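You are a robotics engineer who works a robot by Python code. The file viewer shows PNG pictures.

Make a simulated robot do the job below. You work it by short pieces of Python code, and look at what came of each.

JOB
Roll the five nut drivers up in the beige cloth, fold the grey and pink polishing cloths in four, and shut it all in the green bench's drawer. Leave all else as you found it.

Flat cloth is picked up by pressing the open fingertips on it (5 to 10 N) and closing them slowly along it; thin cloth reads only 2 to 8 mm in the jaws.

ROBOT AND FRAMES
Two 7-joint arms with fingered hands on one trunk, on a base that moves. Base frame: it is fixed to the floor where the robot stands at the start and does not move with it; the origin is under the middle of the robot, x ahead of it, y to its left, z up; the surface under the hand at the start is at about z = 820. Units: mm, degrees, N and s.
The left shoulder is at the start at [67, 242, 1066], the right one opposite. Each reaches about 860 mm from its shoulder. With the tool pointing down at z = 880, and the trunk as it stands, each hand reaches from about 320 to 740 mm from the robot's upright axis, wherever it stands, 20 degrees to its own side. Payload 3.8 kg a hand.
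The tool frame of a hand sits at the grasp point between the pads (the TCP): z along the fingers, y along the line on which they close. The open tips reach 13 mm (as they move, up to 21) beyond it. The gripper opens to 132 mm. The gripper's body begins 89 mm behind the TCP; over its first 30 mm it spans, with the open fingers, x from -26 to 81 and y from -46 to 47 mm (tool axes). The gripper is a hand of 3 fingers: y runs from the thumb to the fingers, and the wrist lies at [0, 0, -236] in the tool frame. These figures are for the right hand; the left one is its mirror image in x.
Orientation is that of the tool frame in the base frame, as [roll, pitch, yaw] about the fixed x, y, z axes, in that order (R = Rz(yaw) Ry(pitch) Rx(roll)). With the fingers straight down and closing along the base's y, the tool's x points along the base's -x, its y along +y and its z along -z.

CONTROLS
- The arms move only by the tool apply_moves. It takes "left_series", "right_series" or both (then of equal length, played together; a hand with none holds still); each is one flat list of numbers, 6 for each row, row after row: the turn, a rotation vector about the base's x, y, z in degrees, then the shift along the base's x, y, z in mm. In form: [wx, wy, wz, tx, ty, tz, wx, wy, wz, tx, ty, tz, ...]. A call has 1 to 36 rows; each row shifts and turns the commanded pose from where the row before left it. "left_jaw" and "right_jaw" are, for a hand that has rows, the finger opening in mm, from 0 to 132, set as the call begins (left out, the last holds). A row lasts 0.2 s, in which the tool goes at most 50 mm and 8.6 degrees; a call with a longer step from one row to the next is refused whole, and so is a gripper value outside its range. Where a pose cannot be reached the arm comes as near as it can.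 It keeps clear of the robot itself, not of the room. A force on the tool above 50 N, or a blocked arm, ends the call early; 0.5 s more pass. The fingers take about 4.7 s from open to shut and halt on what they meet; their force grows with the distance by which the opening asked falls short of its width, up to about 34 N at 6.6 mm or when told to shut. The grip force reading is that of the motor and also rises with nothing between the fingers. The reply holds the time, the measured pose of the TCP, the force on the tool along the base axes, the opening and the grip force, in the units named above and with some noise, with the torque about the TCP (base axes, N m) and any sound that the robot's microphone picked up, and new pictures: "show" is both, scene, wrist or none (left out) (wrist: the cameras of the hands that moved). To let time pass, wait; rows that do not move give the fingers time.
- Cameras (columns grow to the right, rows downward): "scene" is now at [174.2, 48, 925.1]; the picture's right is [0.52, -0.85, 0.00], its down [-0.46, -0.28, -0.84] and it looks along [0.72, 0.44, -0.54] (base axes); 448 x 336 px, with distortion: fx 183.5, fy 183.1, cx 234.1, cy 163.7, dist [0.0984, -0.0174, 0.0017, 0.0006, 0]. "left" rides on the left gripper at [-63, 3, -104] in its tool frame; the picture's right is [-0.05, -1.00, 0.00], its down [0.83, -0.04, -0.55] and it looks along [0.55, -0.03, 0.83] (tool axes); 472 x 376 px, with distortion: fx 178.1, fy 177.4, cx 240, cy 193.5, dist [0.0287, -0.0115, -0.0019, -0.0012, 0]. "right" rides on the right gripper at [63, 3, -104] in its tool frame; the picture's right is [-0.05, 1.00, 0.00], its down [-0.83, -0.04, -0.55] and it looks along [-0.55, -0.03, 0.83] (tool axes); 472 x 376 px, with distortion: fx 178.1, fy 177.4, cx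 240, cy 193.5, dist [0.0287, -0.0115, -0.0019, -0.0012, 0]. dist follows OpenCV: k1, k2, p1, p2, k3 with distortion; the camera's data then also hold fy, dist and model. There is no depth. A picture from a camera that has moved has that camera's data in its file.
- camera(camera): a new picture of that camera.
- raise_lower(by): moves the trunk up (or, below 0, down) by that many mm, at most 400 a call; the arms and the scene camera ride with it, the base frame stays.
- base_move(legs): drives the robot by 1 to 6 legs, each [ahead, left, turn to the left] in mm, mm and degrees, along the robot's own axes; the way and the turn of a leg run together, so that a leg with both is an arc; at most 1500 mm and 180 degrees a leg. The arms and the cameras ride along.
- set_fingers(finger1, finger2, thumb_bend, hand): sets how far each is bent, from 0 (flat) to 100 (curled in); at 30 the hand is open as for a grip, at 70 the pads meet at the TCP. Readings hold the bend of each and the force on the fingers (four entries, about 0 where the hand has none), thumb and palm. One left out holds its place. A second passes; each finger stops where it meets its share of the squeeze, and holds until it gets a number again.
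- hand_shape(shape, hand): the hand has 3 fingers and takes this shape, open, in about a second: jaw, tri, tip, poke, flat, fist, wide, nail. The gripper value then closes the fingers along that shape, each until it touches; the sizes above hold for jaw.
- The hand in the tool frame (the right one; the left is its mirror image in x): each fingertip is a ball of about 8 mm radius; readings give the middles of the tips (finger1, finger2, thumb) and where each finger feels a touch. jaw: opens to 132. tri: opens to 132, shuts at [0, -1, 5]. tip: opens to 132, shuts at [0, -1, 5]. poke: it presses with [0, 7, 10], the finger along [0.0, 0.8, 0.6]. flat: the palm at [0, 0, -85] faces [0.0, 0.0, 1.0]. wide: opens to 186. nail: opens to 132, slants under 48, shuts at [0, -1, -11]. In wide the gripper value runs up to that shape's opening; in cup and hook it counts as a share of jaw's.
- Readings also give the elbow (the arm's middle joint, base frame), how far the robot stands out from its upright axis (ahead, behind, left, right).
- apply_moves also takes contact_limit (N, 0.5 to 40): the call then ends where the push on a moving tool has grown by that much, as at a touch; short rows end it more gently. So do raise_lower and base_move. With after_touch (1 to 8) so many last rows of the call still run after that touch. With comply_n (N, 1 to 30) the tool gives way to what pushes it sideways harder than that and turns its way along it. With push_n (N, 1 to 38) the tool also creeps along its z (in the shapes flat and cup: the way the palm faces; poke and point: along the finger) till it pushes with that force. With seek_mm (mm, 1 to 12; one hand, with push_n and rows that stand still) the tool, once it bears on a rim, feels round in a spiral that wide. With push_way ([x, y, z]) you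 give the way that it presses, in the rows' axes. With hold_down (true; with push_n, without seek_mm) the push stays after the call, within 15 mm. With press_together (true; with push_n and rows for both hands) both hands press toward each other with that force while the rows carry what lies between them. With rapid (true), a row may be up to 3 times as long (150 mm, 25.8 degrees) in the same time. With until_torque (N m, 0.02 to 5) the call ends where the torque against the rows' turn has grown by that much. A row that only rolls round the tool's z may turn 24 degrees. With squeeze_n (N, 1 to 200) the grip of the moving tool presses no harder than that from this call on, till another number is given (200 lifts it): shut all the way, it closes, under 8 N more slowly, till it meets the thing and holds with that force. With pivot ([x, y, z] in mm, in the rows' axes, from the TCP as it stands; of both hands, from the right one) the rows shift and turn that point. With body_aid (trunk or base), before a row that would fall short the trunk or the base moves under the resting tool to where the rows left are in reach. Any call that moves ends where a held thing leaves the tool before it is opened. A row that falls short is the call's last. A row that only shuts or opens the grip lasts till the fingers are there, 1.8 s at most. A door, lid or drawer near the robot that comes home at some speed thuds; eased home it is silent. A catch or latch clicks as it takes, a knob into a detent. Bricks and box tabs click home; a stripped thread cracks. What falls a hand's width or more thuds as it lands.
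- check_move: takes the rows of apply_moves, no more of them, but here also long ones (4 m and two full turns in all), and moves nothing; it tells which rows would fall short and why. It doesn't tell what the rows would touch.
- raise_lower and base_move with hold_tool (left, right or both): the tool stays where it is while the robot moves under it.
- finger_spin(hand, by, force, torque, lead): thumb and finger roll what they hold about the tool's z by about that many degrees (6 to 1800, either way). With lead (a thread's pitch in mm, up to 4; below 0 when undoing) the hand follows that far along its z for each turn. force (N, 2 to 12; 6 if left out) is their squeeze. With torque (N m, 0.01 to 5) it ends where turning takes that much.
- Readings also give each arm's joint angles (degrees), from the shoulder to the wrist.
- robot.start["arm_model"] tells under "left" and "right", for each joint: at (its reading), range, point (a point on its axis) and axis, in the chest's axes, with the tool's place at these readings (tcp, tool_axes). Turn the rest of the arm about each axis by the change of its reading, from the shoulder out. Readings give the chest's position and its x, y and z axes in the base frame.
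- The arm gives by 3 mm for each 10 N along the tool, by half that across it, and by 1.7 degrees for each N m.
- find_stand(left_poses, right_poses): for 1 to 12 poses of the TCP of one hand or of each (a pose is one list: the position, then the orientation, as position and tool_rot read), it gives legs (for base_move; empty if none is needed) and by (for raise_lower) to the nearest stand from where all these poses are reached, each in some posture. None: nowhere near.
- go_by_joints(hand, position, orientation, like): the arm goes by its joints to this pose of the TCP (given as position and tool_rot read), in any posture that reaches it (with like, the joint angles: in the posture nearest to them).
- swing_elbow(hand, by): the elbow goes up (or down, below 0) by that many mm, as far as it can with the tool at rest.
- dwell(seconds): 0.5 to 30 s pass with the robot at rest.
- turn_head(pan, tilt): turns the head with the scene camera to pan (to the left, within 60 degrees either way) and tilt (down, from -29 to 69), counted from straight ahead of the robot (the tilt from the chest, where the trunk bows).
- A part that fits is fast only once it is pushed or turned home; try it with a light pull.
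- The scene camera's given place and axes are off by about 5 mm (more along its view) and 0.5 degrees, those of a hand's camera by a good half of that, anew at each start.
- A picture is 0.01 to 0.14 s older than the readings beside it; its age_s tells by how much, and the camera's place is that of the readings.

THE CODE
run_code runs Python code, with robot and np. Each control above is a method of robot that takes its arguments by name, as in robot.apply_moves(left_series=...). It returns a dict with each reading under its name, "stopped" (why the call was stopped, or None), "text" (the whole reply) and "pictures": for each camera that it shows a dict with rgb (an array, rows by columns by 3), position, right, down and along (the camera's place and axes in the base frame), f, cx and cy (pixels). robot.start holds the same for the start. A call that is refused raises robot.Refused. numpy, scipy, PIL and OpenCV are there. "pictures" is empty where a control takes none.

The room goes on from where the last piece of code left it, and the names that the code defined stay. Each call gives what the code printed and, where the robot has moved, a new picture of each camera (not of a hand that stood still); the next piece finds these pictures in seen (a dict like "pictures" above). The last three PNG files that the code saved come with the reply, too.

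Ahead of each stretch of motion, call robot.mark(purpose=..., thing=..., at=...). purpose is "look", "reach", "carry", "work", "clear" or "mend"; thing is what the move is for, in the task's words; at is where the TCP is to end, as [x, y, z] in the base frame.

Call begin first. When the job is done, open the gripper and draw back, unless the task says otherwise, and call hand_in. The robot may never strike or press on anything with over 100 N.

Request:
begin()

```text
The code runs in /workdir/runs/start0.
time: 0.0
left_position: [307.3, 312.1, 841.7]
left_tool_rot: [179.8, -0.5, 179.8]
left_force: [0.0, 0.0, 0.0]
left_wrist_torque: [0.0, 0.0, 0.0]
left_opening: 132.0
left_gripper_force: 0.0
left_shape: jaw
left_bend: [30.0, 30.0, 30.0]
left_finger forces: [0.0, 0.1, 0.0, 0.1, 0.0, 0.0]
left_fingertips: [[-11.8, 74.2, 5.0], [12.4, 73.1, 5.0], [-0.1, -75.8, 3.7]]
left_joint angles: [26.4, 107.6, -2.7, 143.4, -83.2, 75.6, -30.4]
left_elbow: [138.9, 546.1, 1150.9]
right_position: [368.3, 45.4, 938.9]
right_tool_rot: [179.7, 0.3, -180.0]
right_force: [0.0, 0.0, 0.0]
right_wrist_torque: [0.0, 0.0, 0.0]
right_opening: 132.0
right_gripper_force: 0.1
right_shape: jaw
right_bend: [30.0, 30.0, 30.0]
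right_finger forces: [0.1, 0.0, 0.1, 0.0, 0.0, 0.1]
right_fingertips: [[11.5, 74.3, 4.8], [-11.4, 74.7, 4.9], [-0.1, -74.3, 4.0]]
right_joint angles: [120.1, 34.1, -65.2, 110.1, 99.8, -97.5, 13.5]
right_elbow: [408.1, -249.0, 1130.1]
trunk travel left (down, up): [-378.0, 104.0]
robot x, y, heading: [1.8, -2.0, 0.2]
stands out: [470.0, 280.0, 620.0, 320.0]
chest position: [40.4, 0.0, 1076.9]
chest axes: [[0.895, 0.0, -0.446], [0.0, 1.0, 0.0], [0.446, 0.0, 0.895]]
head pan, tilt: [31.3, 32.4]
at 0 s; pictures: scene, right, left
```

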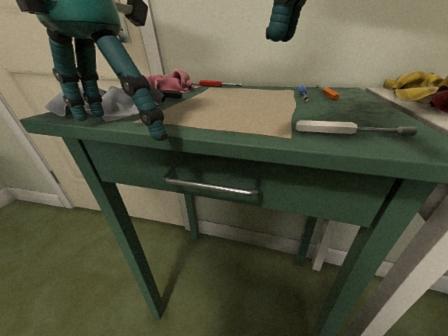

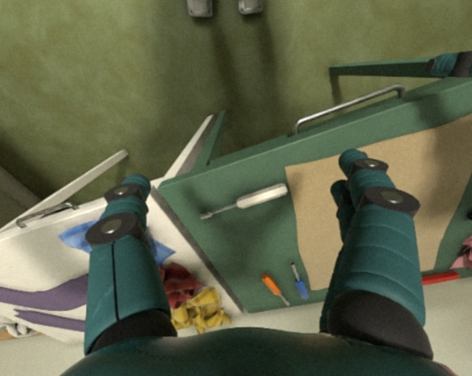

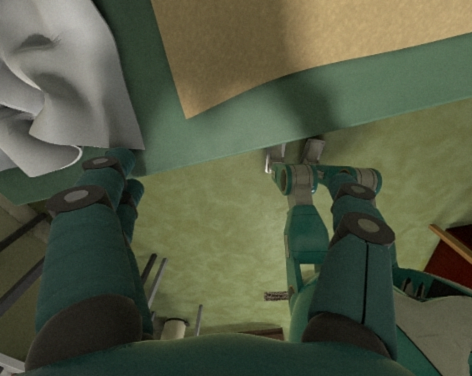

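```python
import numpy as np, cv2, json, os
from PIL import Image
print(robot.start.keys())
for k,v in robot.start['pictures'].items():
    print(k, {kk:(vv if kk!='rgb' else vv.shape) for kk,vv in v.items()})
print(robot.start['arm_model'])
print([m for m in dir(robot) if not m.startswith('_')])
def save(p,name,s=3):
    im=Image.fromarray(p['rgb'].astype(np.uint8))
    im=im.resize((im.width*s,im.height*s),Image.BICUBIC); im.save(name)
for k,v in robot.start['pictures'].items(): save(v,k+'0.png')
```

```text
dict_keys(['stopped', 'text', 'time', 'left_position', 'left_tool_rot', 'left_force', 'left_wrist_torque', 'left_opening', 'left_gripper_force', 'left_shape', 'left_bend', 'left_finger forces', 'left_fingertips', 'left_joint angles', 'left_elbow', 'right_position', 'right_tool_rot', 'right_force', 'right_wrist_torque', 'right_opening', 'right_gripper_force', 'right_shape', 'right_bend', 'right_finger forces', 'right_fingertips', 'right_joint angles', 'right_elbow', 'trunk travel left (down, up)', 'robot x, y, heading', 'stands out', 'chest position', 'chest axes', 'head pan, tilt', 'pictures', 'arm_model'])
scene {'position': array([174.2,  48. , 925.1]), 'right': array([ 0.5194, -0.8546,  0.    ]), 'down': array([-0.4581, -0.2784, -0.8442]), 'along': array([ 0.7214,  0.4384, -0.5361]), 'f': 183.5, 'cx': 234.1, 'cy': 163.7, 'fy': 183.1, 'dist': array([ 0.0984, -0.0174,  0.0017,  0.0006,  0.    ]), 'model': 'radial', 'age_s': 0.025, 'rgb': (336, 448, 3)}
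right {'position': array([ 305.5,   48.4, 1042.6]), 'right': array([0.0523, 0.9986, 0.0052]), 'down': array([ 0.828 , -0.0463,  0.5588]), 'along': array([ 0.5583, -0.0249, -0.8293]), 'f': 178.1, 'cx': 240.0, 'cy': 193.5, 'fy': 177.4, 'dist': array([ 0.0287, -0.0115, -0.0019, -0.0012,  0.    ]), 'model': 'radial', 'age_s': 0.035, 'rgb': (376, 472, 3)}
left {'position': array([369.9, 315.2, 945.3]), 'right': array([ 0.048 , -0.9989, -0.004 ]), 'down': array([-0.826 , -0.0419,  0.5621]), 'along': array([-0.5617, -0.0237, -0.827 ]), 'f': 178.1, 'cx': 240.0, 'cy': 193.5, 'fy': 177.4, 'dist': array([ 0.0287, -0.0115, -0.0019, -0.0012,  0.    ]), 'model': 'radial', 'age_s': 0.027, 'rgb': (376, 472, 3)}
{'left': {'at': [26.38, 107.56, -2.72, 143.43, -83.22, 75.57, -30.4], 'range': [[-66.0, 170.0], [-23.0, 147.0], [-147.0, 147.0], [2.0, 144.0], [-164.0, 164.0], [-115.0, 115.0], [-172.0, 172.0]], 'point': [[20.0, 173.9, 0.0], [29.1, 242.3, 2.0], [28.8, 334.5, 31.1], [55.2, 546.2, 110.4], [129.1, 480.6, 123.6], [240.0, 311.3, 120.9], [264.1, 311.5, 71.5]], 'axis': [[0.0, -0.9553, -0.2955], [0.8959, -0.1313, 0.4245], [0.0029, -0.9536, -0.3011], [0.4013, 0.2769, -0.8731], [-0.548, 0.8364, 0.0134], [0.7762, 0.5025, 0.3809], [-0.4386, -0.0037, 0.8987]], 'slides': [False, False, False, False, False, False, False], 'tcp': [343.7, 312.2, -91.5], 'tool_axes': [[-0.8987, 0.0042, -0.4386], [0.0021, 1.0, 0.0052], [0.4386, 0.0037, -0.8987]]}, 'right': {'at': [120.1, 34.11, -65.21, 110.06, 99.8, -97.48, 13.5], 'range': [[-66.0, 170.0], [-23.0, 147.0], [-147.0, 147.0], [2.0, 144.0], [-164.0, 164.0], [-115.0, 115.0], [-172.0, 172.0]], 'point': [[20.0, -173.9, 0.0], [37.6, -233.9, 29.3], [117.7, -247.0, 81.9], [305.0, -248.9, 211.2], [302.8, -151.0, 230.1], [248.8, 44.0, 233.4], [273.6, 44.3, 184.3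]], 'axis': [[0.0, -0.9553, 0.2955], [0.5015, -0.2557, -0.8265], [0.8277, -0.1362, 0.5444], [-0.5608, -0.1693, 0.8104], [-0.2668, 0.9636, 0.0167], [0.8678, 0.2327, 0.4391], [0.4504, 0.005, -0.8928]], 'slides': [False, False, False, False, False, False, False], 'tcp': [355.3, 45.2, 22.4], 'tool_axes': [[-0.8928, 0.0009, -0.4504], [-0.0015, 1.0, 0.0048], [0.4504, 0.005, -0.8928]]}}
['Refused', 'start']
at 0 s; pictures: scene0.png, right0.png, left0.png
```

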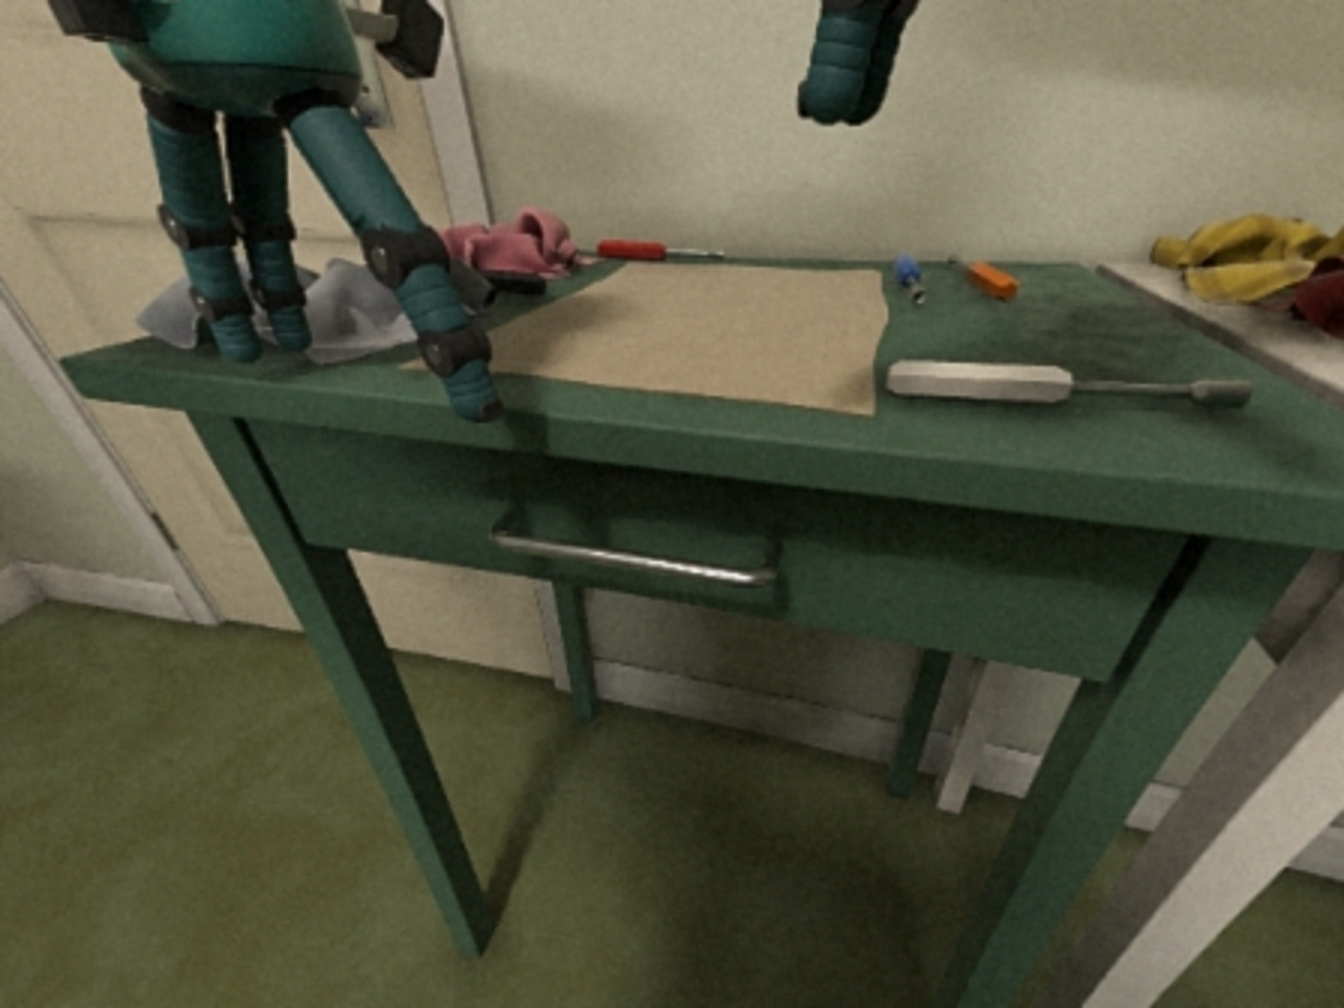

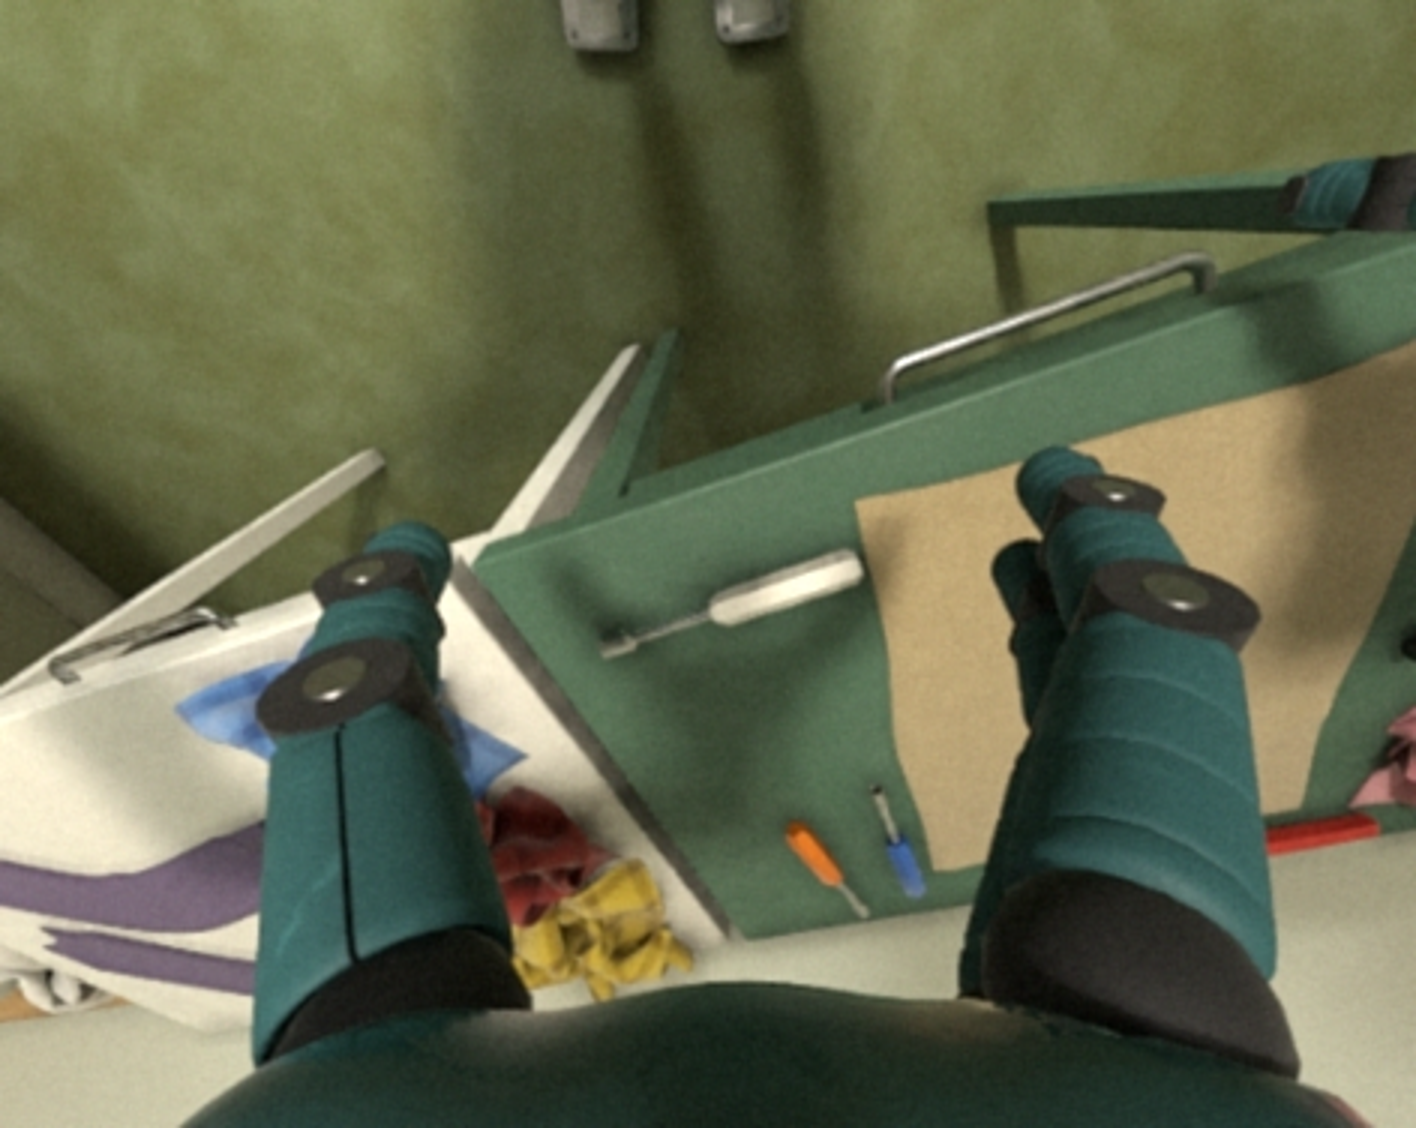

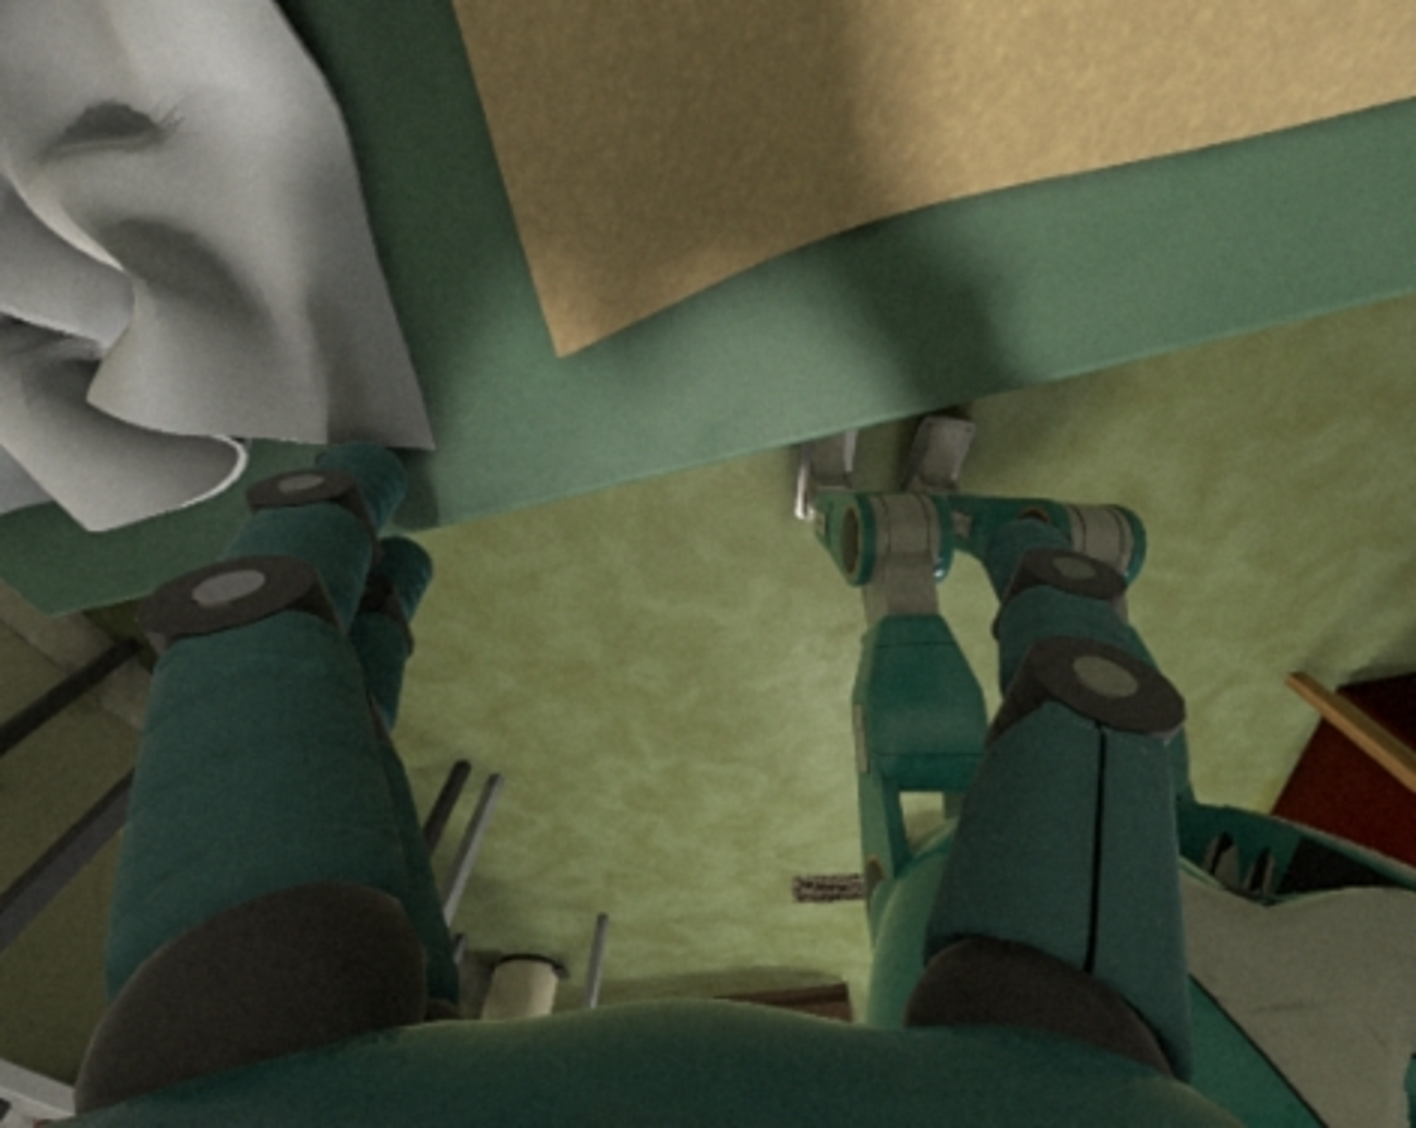

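```python
from scipy.spatial.transform import Rotation as Rot
from PIL import ImageDraw
def KD(p):
    K=np.array([[p['f'],0,p['cx']],[0,p.get('fy',p['f']),p['cy']],[0,0,1.]]); return K,np.array(p['dist'],float)
def Rc(p): return np.array([p['right'],p['down'],p['along']],float)
def ray(p,uv):
    K,D=KD(p); uv=np.array(uv,float).reshape(-1,1,2)
    n=cv2.undistortPointsIter(uv,K,D,None,None,(cv2.TERM_CRITERIA_COUNT|cv2.TERM_CRITERIA_EPS,50,1e-8)).reshape(-1,2)
    d=np.c_[n,np.ones(len(n))]@Rc(p); return d/np.linalg.norm(d,axis=1)[:,None]
def unp(p,uv,z=820,s=1):
    uv=(np.array(uv,float).reshape(-1,2)+0.5)/s-0.5
    d=ray(p,uv); o=np.array(p['position'],float); t=(z-o[2])/d[:,2]; return o+d*t[:,None]
def proj(p,P):
    P=np.array(P,float).reshape(-1,3); c=(P-np.array(p['position']))@Rc(p).T
    K,D=KD(p); x=c[:,0]/c[:,2]; y=c[:,1]/c[:,2]; r2=x*x+y*y
    rad=1+D[0]*r2+D[1]*r2*r2
    xd=x*rad+2*D[2]*x*y+D[3]*(r2+2*x*x); yd=y*rad+D[2]*(r2+2*y*y)+2*D[3]*x*y
    uv=np.c_[K[0,0]*xd+K[0,2],K[1,1]*yd+K[1,2]]
    bad=(c[:,2]<=1)|(r2>4.2); uv[bad]=-1000
    return uv
def tri(obs):
    A=np.zeros((3,3));b=np.zeros(3);L=[]
    for p,uv,s in obs:
        d=ray(p,(np.array(uv,float)+0.5)/s-0.5)[0];o=np.array(p['position'],float);M=np.eye(3)-np.outer(d,d);A+=M;b+=M@o;L.append((M,o))
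    X=np.linalg.solve(A,b); return X,[np.linalg.norm(M@(X-o)) for M,o in L]
def ortho(p,xr=(200,850),yr=(-250,650),z=820,s=1.3,name=None,step=50):
    xs=np.arange(xr[1],xr[0],-1/s); ys=np.arange(yr[1],yr[0],-1/s)
    Y,X=np.meshgrid(ys,xs); P=np.c_[X.ravel(),Y.ravel(),np.full(X.size,z)]
    uv=proj(p,P).astype(np.float32)
    im=cv2.remap(p['rgb'].astype(np.uint8),uv[:,0].reshape(X.shape),uv[:,1].reshape(X.shape),cv2.INTER_CUBIC)
    im=Image.fromarray(im); d=ImageDraw.Draw(im,'RGBA')
    for x in range(int(np.ceil(xr[0]/step)*step),xr[1],step):
        r=(xr[1]-x)*s; d.line([(0,r),(im.width,r)],fill=(255,255,255,70)); d.text((2,r),str(x),fill=(255,255,0,255))
    for y in range(int(np.ceil(yr[0]/step)*step),yr[1],step):
        c=(yr[1]-y)*s; d.line([(c,0),(c,im.height)],fill=(255,255,255,70)); d.text((c+2,2),str(y),fill=(255,255,0,255))
    if name: im.save(name)
    return im
P0=robot.start['pictures']
for k in P0: ortho(P0[k],name='o_'+k+'.png')
print(unp(P0['right'],[(475,565),(1416,250),(745,938),(857,500),(935,870),(1303,808)],s=3))
print(unp(P0['left'],[(560,357),(50,615),(1416,292)],s=3))
print(unp(P0['scene'],[(62,360),(1344,497),(1088,265),(875,415),(880,270),(630,263),(400,369)],s=3))
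print(tri([(P0['right'],(857,500),3),(P0['scene'],(875,415),3)]))
print(tri([(P0['left'],(560,357),3),(P0['scene'],(400,369),3)]))
print(tri([(P0['left'],(50,615),3),(P0['scene'],(62,360),3)]))
print(tri([(P0['right'],(895,365),3),(P0['scene'],(770,578),3)]))
print(tri([(P0['right'],(1205,258),3),(P0['scene'],(497,538),3)]))
```

```text
[[439.06638793 -77.48575417 820.        ]
 [328.09775217 295.26572125 820.        ]
 [846.75340361  43.2017663  820.        ]
 [414.02186601 105.88543452 820.        ]
 [739.30938312 195.49058522 820.        ]
 [670.75992176 438.63567772 820.        ]]
[[342.59267836 349.6735538  820.        ]
 [262.41971057 506.85706135 820.        ]
 [363.42271848 172.63392793 820.        ]]
[[255.08197842 474.53167082 820.        ]
 [421.15169105 -44.14485877 820.        ]
 [818.11943578  38.00540942 820.        ]
 [411.47047079 101.58828672 820.        ]
 [728.40119774 193.90866058 820.        ]
 [641.29349438 417.05184187 820.        ]
 [336.47962176 333.73466069 820.        ]]
(array([414.69759362, 104.24001985, 818.80521649]), [np.float64(1.9144302040190386), np.float64(1.9144302040189163)])
(array([343.2848526 , 349.65976095, 815.22511429]), [np.float64(2.06724231478922), np.float64(2.0672423147892083)])
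(array([260.56893063, 511.75327756, 813.6301211 ]), [np.float64(3.0705105427315136), np.float64(3.0705105427316783)])
(array([376.12751475, 135.58844325, 736.50539218]), [np.float64(4.769677028580863), np.float64(4.769677028580838)])
(array([336.89458975, 292.04218564, 724.69865647]), [np.float64(1.4138508890047492), np.float64(1.4138508890047126)])
at 0 s; pictures: o_scene.png, o_right.png, o_left.png
```

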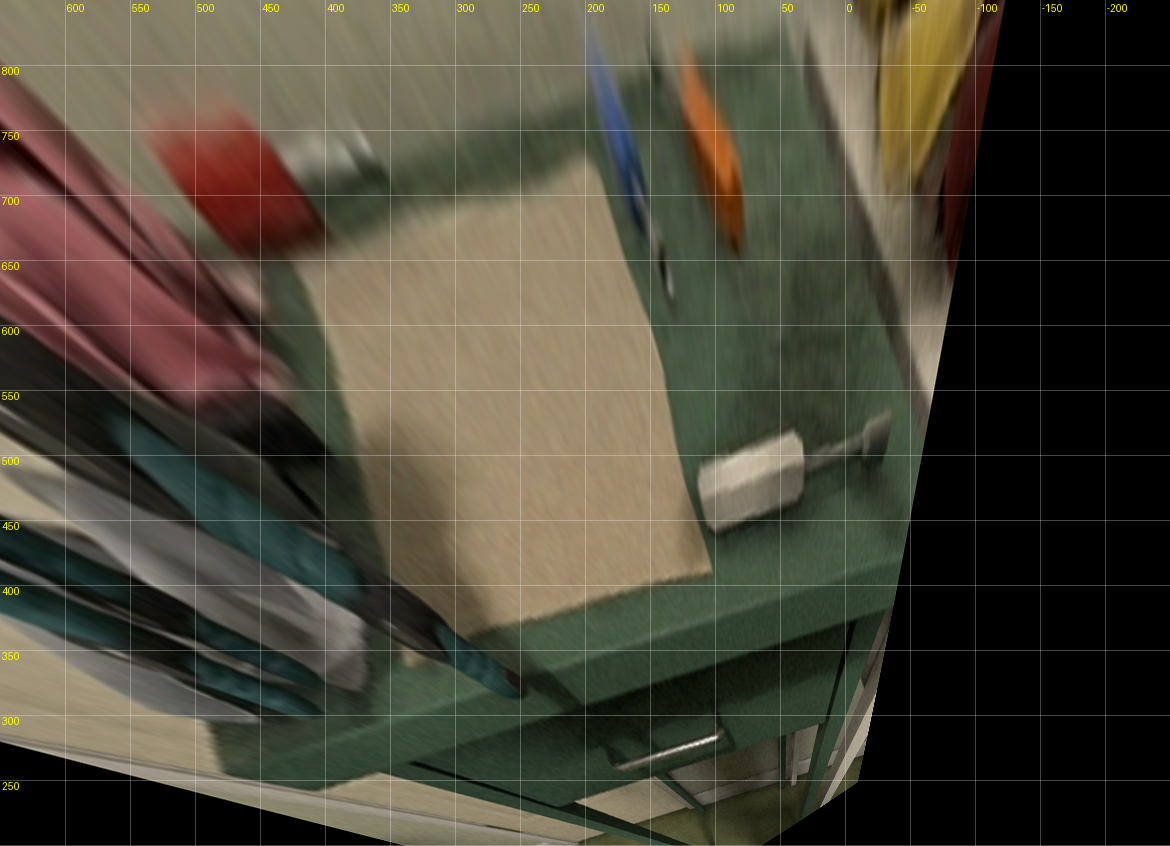

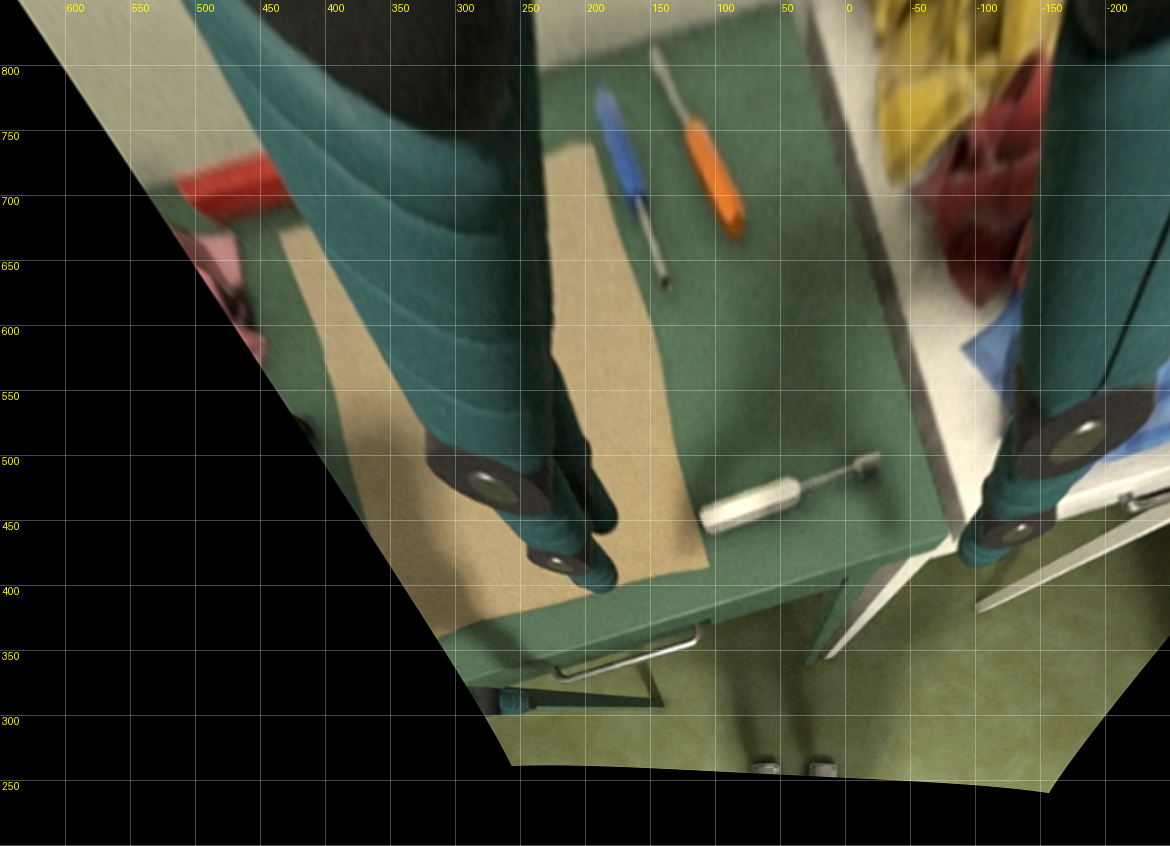

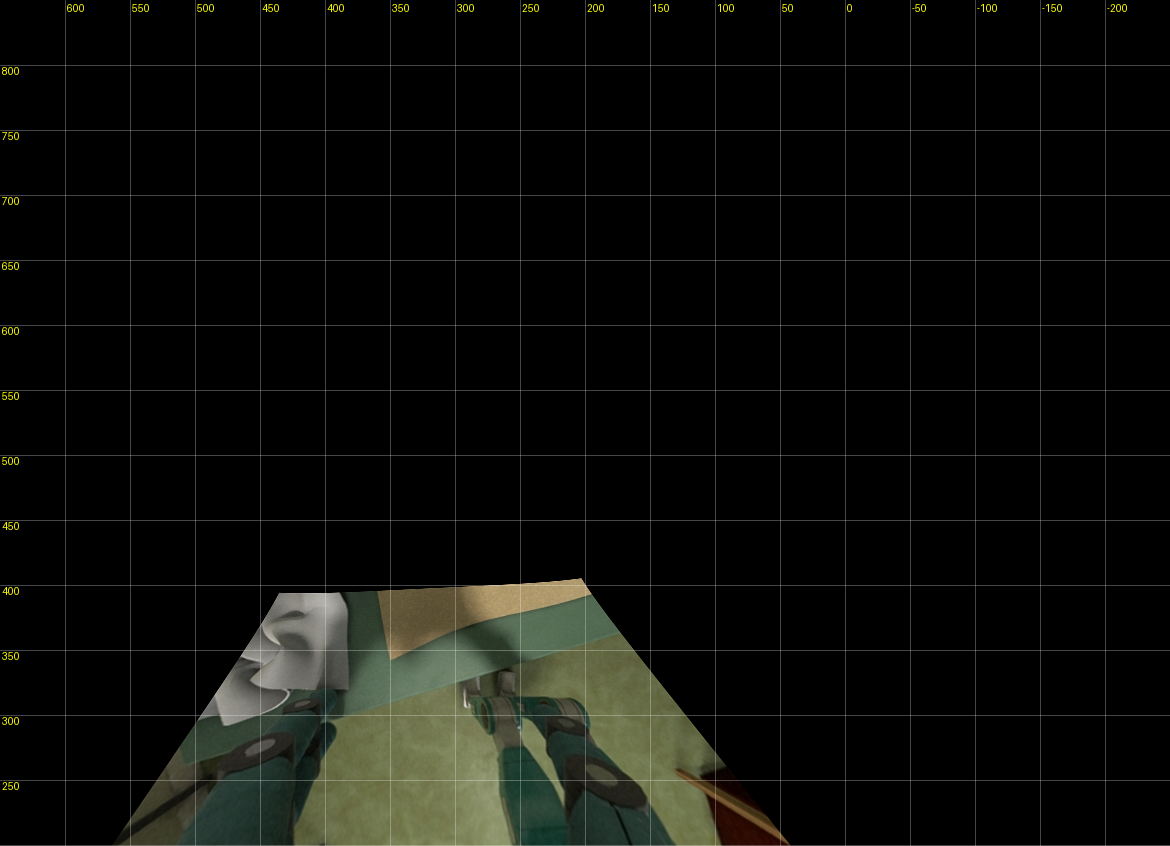

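```python
robot.mark(purpose="look",thing="green bench with nut drivers and cloths",at=[307,312,946])
r=robot.raise_lower(by=104)
print(r['text'])
```

```text
time: 1.9
left_position: [307.2, 312.0, 943.1]
left_tool_rot: [-180.0, -0.8, 179.8]
left_force: [0.5, 0.4, 0.3]
left_wrist_torque: [-0.07, 0.08, 0.01]
left_opening: 132.0
left_gripper_force: 0.1
left_shape: jaw
left_bend: [30.0, 30.0, 30.0]
left_finger forces: [0.0, 0.0, 0.0, 0.0, 0.1, 0.1]
left_fingertips: [[-11.8, 74.2, 5.0], [12.4, 73.1, 5.0], [-0.1, -75.8, 3.7]]
left_joint angles: [37.5, 82.1, -27.1, 132.9, -91.8, 95.0, -32.9]
left_elbow: [124.1, 545.0, 1156.9]
right_position: [369.3, 45.0, 1040.0]
right_tool_rot: [179.6, 0.0, 179.9]
right_force: [-0.4, -0.7, 0.6]
right_wrist_torque: [0.1, -0.08, 0.0]
right_opening: 132.0
right_gripper_force: 0.1
right_shape: jaw
right_bend: [30.0, 30.0, 30.0]
right_finger forces: [0.0, 0.0, 0.0, 0.0, 0.1, 0.1]
right_fingertips: [[11.5, 74.3, 4.8], [-11.4, 74.7, 4.9], [-0.1, -74.3, 4.0]]
right_joint angles: [95.4, 26.3, -60.1, 98.6, 92.7, -102.1, 1.9]
right_elbow: [348.0, -247.9, 1211.0]
trunk travel left (down, up): [-482.0, 0.0]
robot x, y, heading: [1.8, -2.0, 0.2]
stands out: [430.0, 280.0, 610.0, 320.0]
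chest position: [-17.0, 0.2, 1183.3]
chest axes: [[0.9925, -0.0001, -0.1225], [0.0, 1.0, -0.0001], [0.1225, 0.0001, 0.9925]]
head pan, tilt: [31.3, 32.4]
at 2 s; pictures: scene, right, left
```

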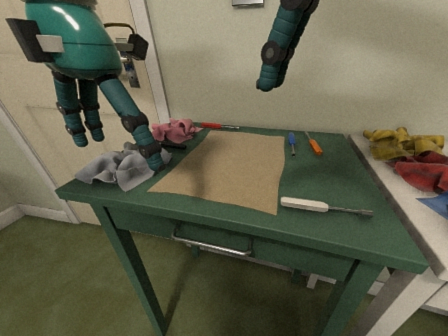

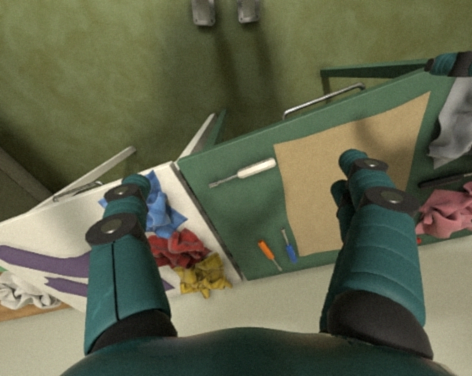

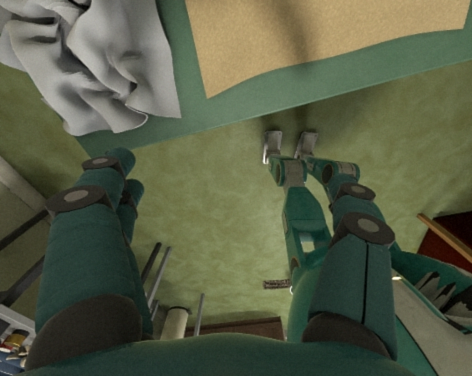

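```python
P1=dict(seen)
print({k:P1[k]['position'] for k in P1})
save(P1['scene'],'s.png');save(P1['right'],'r.png')
for nm,uv in [('FR',(176,162)),('FL',None),('BR',(245,280))]:
    if uv: print(nm,unp(P1['right'],uv,818))
print(unp(P1['scene'],[(55,190),(429,265),(347,135)],818))
ortho(P1['right'],z=818,name='o.png')
```

```text
{'scene': array([ 187.9,   48.1, 1062.4]), 'right': array([ 306.9,   48.1, 1144.3]), 'left': array([ 370.5,  315.5, 1046.5])}
FR [[443.15964729 -81.95223102 818.        ]]
BR [[864.51295541  36.99236409 818.        ]]
[[258.11152337 493.16171465 818.        ]
 [440.37332227 -86.58501972 818.        ]
 [845.5904876   31.77647451 818.        ]]
at 2 s; pictures: s.png, r.png, o.png
```

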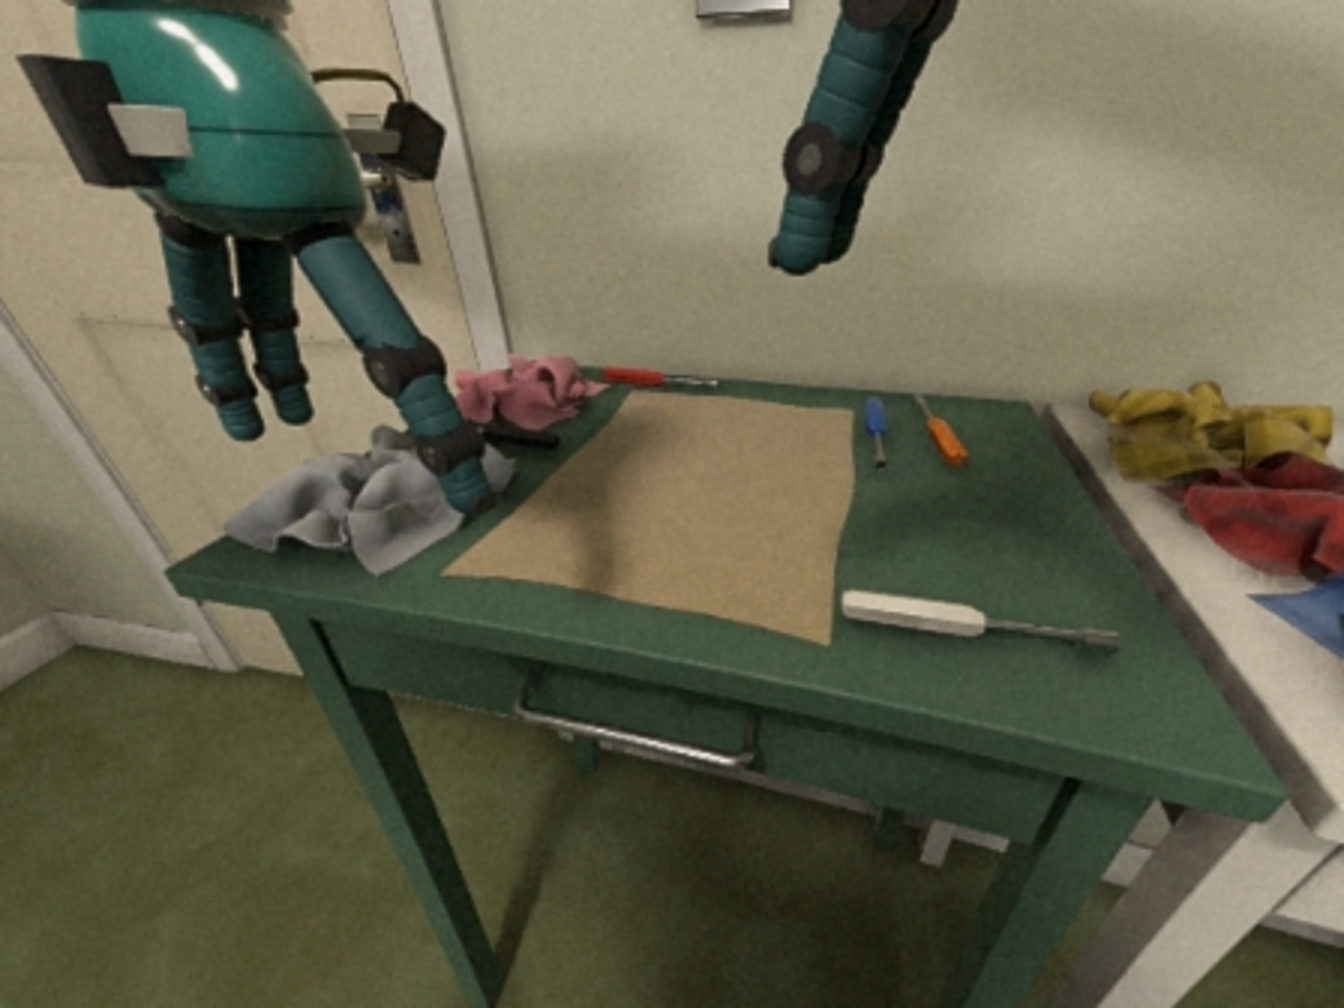

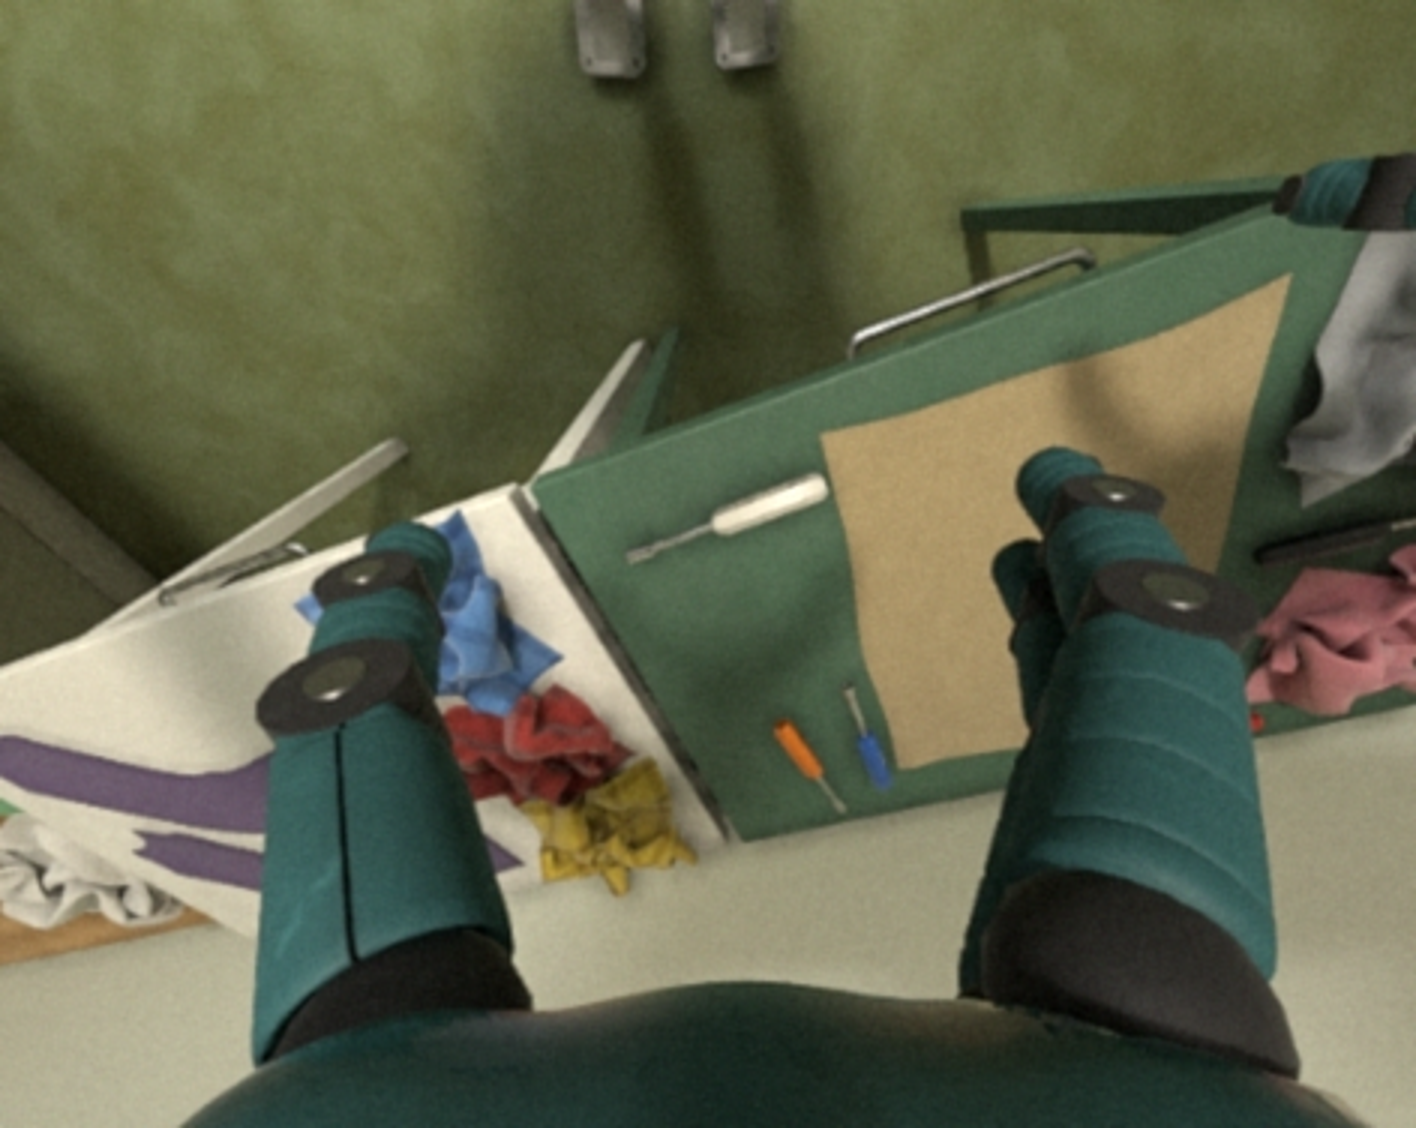

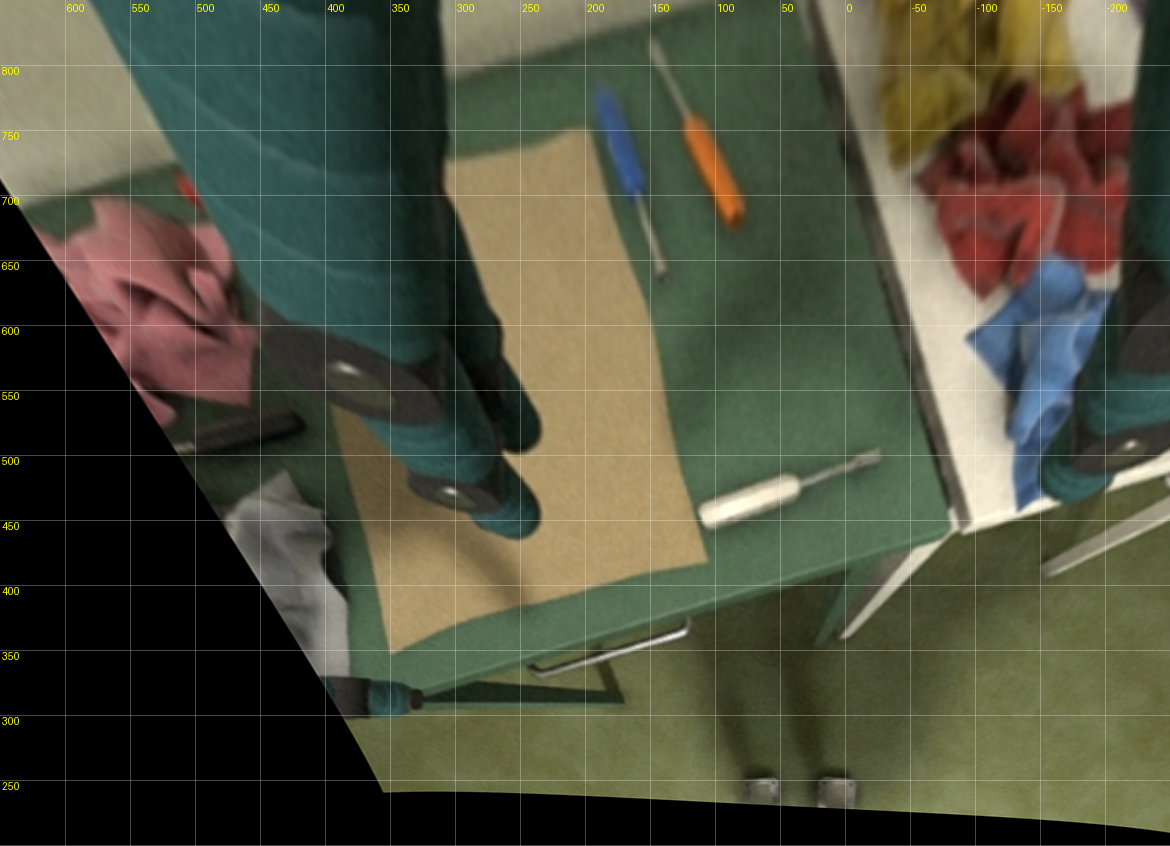

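```python
from scipy.optimize import least_squares
TH=np.radians(16.8)
Rb=np.array([[np.cos(TH),-np.sin(TH),0],[np.sin(TH),np.cos(TH),0],[0,0,1]])  # bench->base
def b2w(p): return np.array(p,float)@Rb.T
def w2b(p): return np.array(p,float)@Rb
AM=robot.start['arm_model']
def fk_chest(h,q):
    m=AM[h]; R=np.eye(3); t=np.zeros(3); pts=[]
    for i in range(7):
        a=np.array(m['axis'][i]);a/=np.linalg.norm(a);p=np.array(m['point'][i])
        pts.append(R@p+t)
        Ri=Rot.from_rotvec(a*np.radians(q[i]-m['at'][i])).as_matrix()
        t=R@(p-Ri@p)+t; R=R@Ri
    return R@np.array(m['tcp'])+t, R@np.array(m['tool_axes']).T, np.array(pts)
def fk(h,q,st):
    C=np.array(st['chest axes']).T; c=np.array(st['chest position'])
    p,R,pts=fk_chest(h,q); return C@p+c, C@R, pts@C.T+c
S=r
for h in('left','right'):
    p,R,pts=fk(h,S[h+'_joint angles'],S); print(p,Rot.from_matrix(R).as_euler('xyz',degrees=True)); print(pts.round())
def rows_to(h,p,R,st=None):
    st=st or S
    p0=np.array(st[h+'_position']);R0=Rot.from_euler('xyz',st[h+'_tool_rot'],degrees=True)
    return list((Rot.from_matrix(R)*R0.inv()).as_rotvec(degrees=True))+list(np.array(p)-p0)
def Rdown(psi):
    # y_tool (thumb->fingers) heading psi
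    y=np.array([np.cos(np.radians(psi)),np.sin(np.radians(psi)),0]);z=np.array([0,0,-1.]);return np.c_[np.cross(y,z),y,z]
for x in (330,280,230,180):
  for y in (-60,-130):
    c=robot.check_move(right_series=rows_to('right',[x,y,900],Rdown(0)))
    print(x,y,c['text'][:400])
print(c.keys())
```

```text
[307.13263398 312.08472229 942.87530897] [179.97310188  -0.75645787 179.80083225]
[[   3.  174. 1181.]
 [  16.  242. 1183.]
 [  40.  335. 1175.]
 [ 125.  545. 1157.]
 [ 201.  482. 1163.]
 [ 310.  312. 1179.]
 [ 309.  312. 1124.]]
[ 369.16476247   45.27124358 1039.94720392] [1.79619967e+02 4.08170587e-02 1.79964224e+02]
[[   3. -174. 1181.]
 [  26. -236. 1200.]
 [ 122. -248. 1201.]
 [ 349. -247. 1211.]
 [ 375. -154. 1233.]
 [ 369.   44. 1276.]
 [ 369.   44. 1221.]]
330 -60 every row is in reach
right fingertips at the last pose, as now bent (base frame): [[403.0, -48.0, 897.0], [403.0, -72.0, 897.0], [254.0, -60.0, 899.0]]
330 -130 every row is in reach
right fingertips at the last pose, as now bent (base frame): [[403.0, -118.0, 897.0], [403.0, -142.0, 897.0], [254.0, -130.0, 899.0]]
280 -60 every row is in reach
right fingertips at the last pose, as now bent (base frame): [[353.0, -48.0, 897.0], [353.0, -72.0, 897.0], [204.0, -60.0, 899.0]]
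280 -130 every row is in reach
right fingertips at the last pose, as now bent (base frame): [[353.0, -118.0, 897.0], [353.0, -142.0, 897.0], [204.0, -130.0, 899.0]]
230 -60 every row is in reach
right fingertips at the last pose, as now bent (base frame): [[303.0, -48.0, 897.0], [303.0, -72.0, 897.0], [154.0, -60.0, 899.0]]
230 -130 every row is in reach
right fingertips at the last pose, as now bent (base frame): [[303.0, -118.0, 897.0], [303.0, -142.0, 897.0], [154.0, -130.0, 899.0]]
180 -60 right hand would fall short: row 1 (row 1: the arm would meet the robot's body; short by 14.0 mm and 5.0 degrees; the last pose is in reach with the trunk moved by -400.0 mm; with body_aid the robot looks for a place from which the rows are in reach)
right fingertips at the last pose, as now bent (base frame): [[253.0, -48.0, 897.0], [253.0, -72.0, 897.0], [104.0, -60.0, 899.0]]
180 -130 right hand would fall short: row 1 (row 1: joint 4, 6 at its end (1 is at the shoulder); short by 63.0 mm and 19.0 degrees; the last pose is in reach with the trunk moved by -350.0 mm; with body_aid the robot looks for a place from which the rows are in reach)
right fingertips at the last pose, as now bent (base frame): [[253.0, -118.0, 897.0], [253.0, -142.0, 897.0], [104.0, -130.0, 899.0]]
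dict_keys(['stopped', 'text', 'right hand would fall short', 'right fingertips at the last pose, as now bent (base frame)', 'pictures'])
at 2 s; pictures: scene
```

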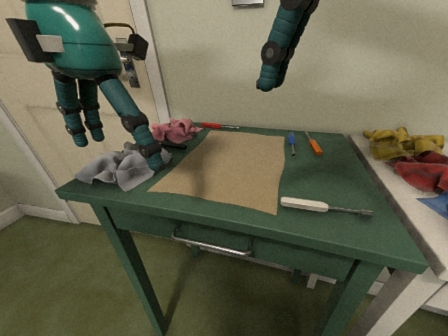

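```python
def Rt(psi,pitch=0,rollx=0):
    # fingers down, thumb->fingers heading psi; pitch>0: fingertips lean forward (+x), rollx>0: fingertips lean to +y
    return Rot.from_euler('x',rollx,degrees=True).as_matrix()@Rot.from_euler('y',-pitch,degrees=True).as_matrix()@Rdown(psi)
for y in (0,-60,-200):
  for pit in (-45,-25,0,25,50):
    ok=[]
    for x in range(150,820,30):
        c=robot.check_move(right_series=rows_to('right',[x,y,835],Rt(0,pit)))
        if c['text'].startswith('every'): ok.append(x)
    print(y,pit,(ok[0],ok[-1],len(ok)) if ok else None)
```

```text
0 -45 (150, 390, 9)
0 -25 (150, 480, 12)
0 0 (240, 570, 12)
0 25 (330, 660, 12)
0 50 (390, 720, 12)
-60 -45 (150, 420, 10)
-60 -25 (150, 480, 12)
-60 0 (210, 600, 14)
-60 25 (300, 690, 14)
-60 50 (360, 750, 14)
-200 -45 (150, 450, 11)
-200 -25 (150, 510, 13)
-200 0 (240, 630, 14)
-200 25 (330, 720, 14)
-200 50 (390, 780, 14)
at 2 s; pictures: scene
```

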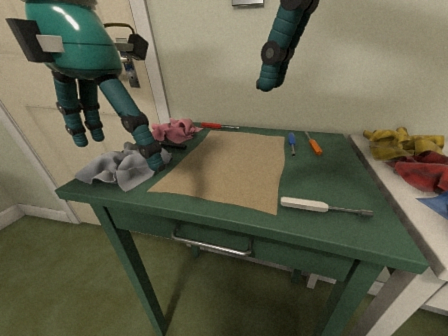

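```python
def crop(p,box,name,s=5):
    im=Image.fromarray(p['rgb'].astype(np.uint8)).crop(box); im=im.resize((im.width*s,im.height*s),Image.BICUBIC); im.save(name); return im
crop(P1['left'],(240,110,472,376),'c.png',4)
print(unp(P1['left'],[(272,132),(308,132),(272,160)],20))
print(unp(P1['right'],[(204,26),(248,22)],20))
for uv in [(288,160),(288,172),(305,205),(310,250),(322,280),(330,160)]:
    d=ray(P1['left'],uv)[0];o=P1['left']['position']
    print(uv,[(o+d*(y-o[1])/d[1]).round() for y in (130,80,-80)])
```

```text
[[ 95.62051059 122.9220642   20.        ]
 [104.70902539 -78.77920126  20.        ]
 [-72.42636034  97.03470926  20.        ]]
[[120.9036515  -98.30290641  20.        ]
 [117.65692651 104.12040228  20.        ]]
(288, 160) [array([114., 130., 446.]), array([ 45.,  80., 284.]), array([-176.,  -80., -234.])]
(288, 172) [array([ 81., 130., 476.]), array([  3.,  80., 323.]), array([-246.,  -80., -169.])]
(305, 205) [array([ 87., 130., 675.]), array([ 11.,  80., 575.]), array([-234.,  -80.,  254.])]
(310, 250) [array([ 23., 130., 769.]), array([-71.,  80., 694.]), array([-371.,  -80.,  455.])]
(322, 280) [array([ 24., 130., 844.]), array([-70.,  80., 789.]), array([-369.,  -80.,  614.])]
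(330, 160) [array([233., 130., 715.]), array([196.,  80., 626.]), array([ 77., -80., 340.])]
at 2 s; pictures: c.png
```

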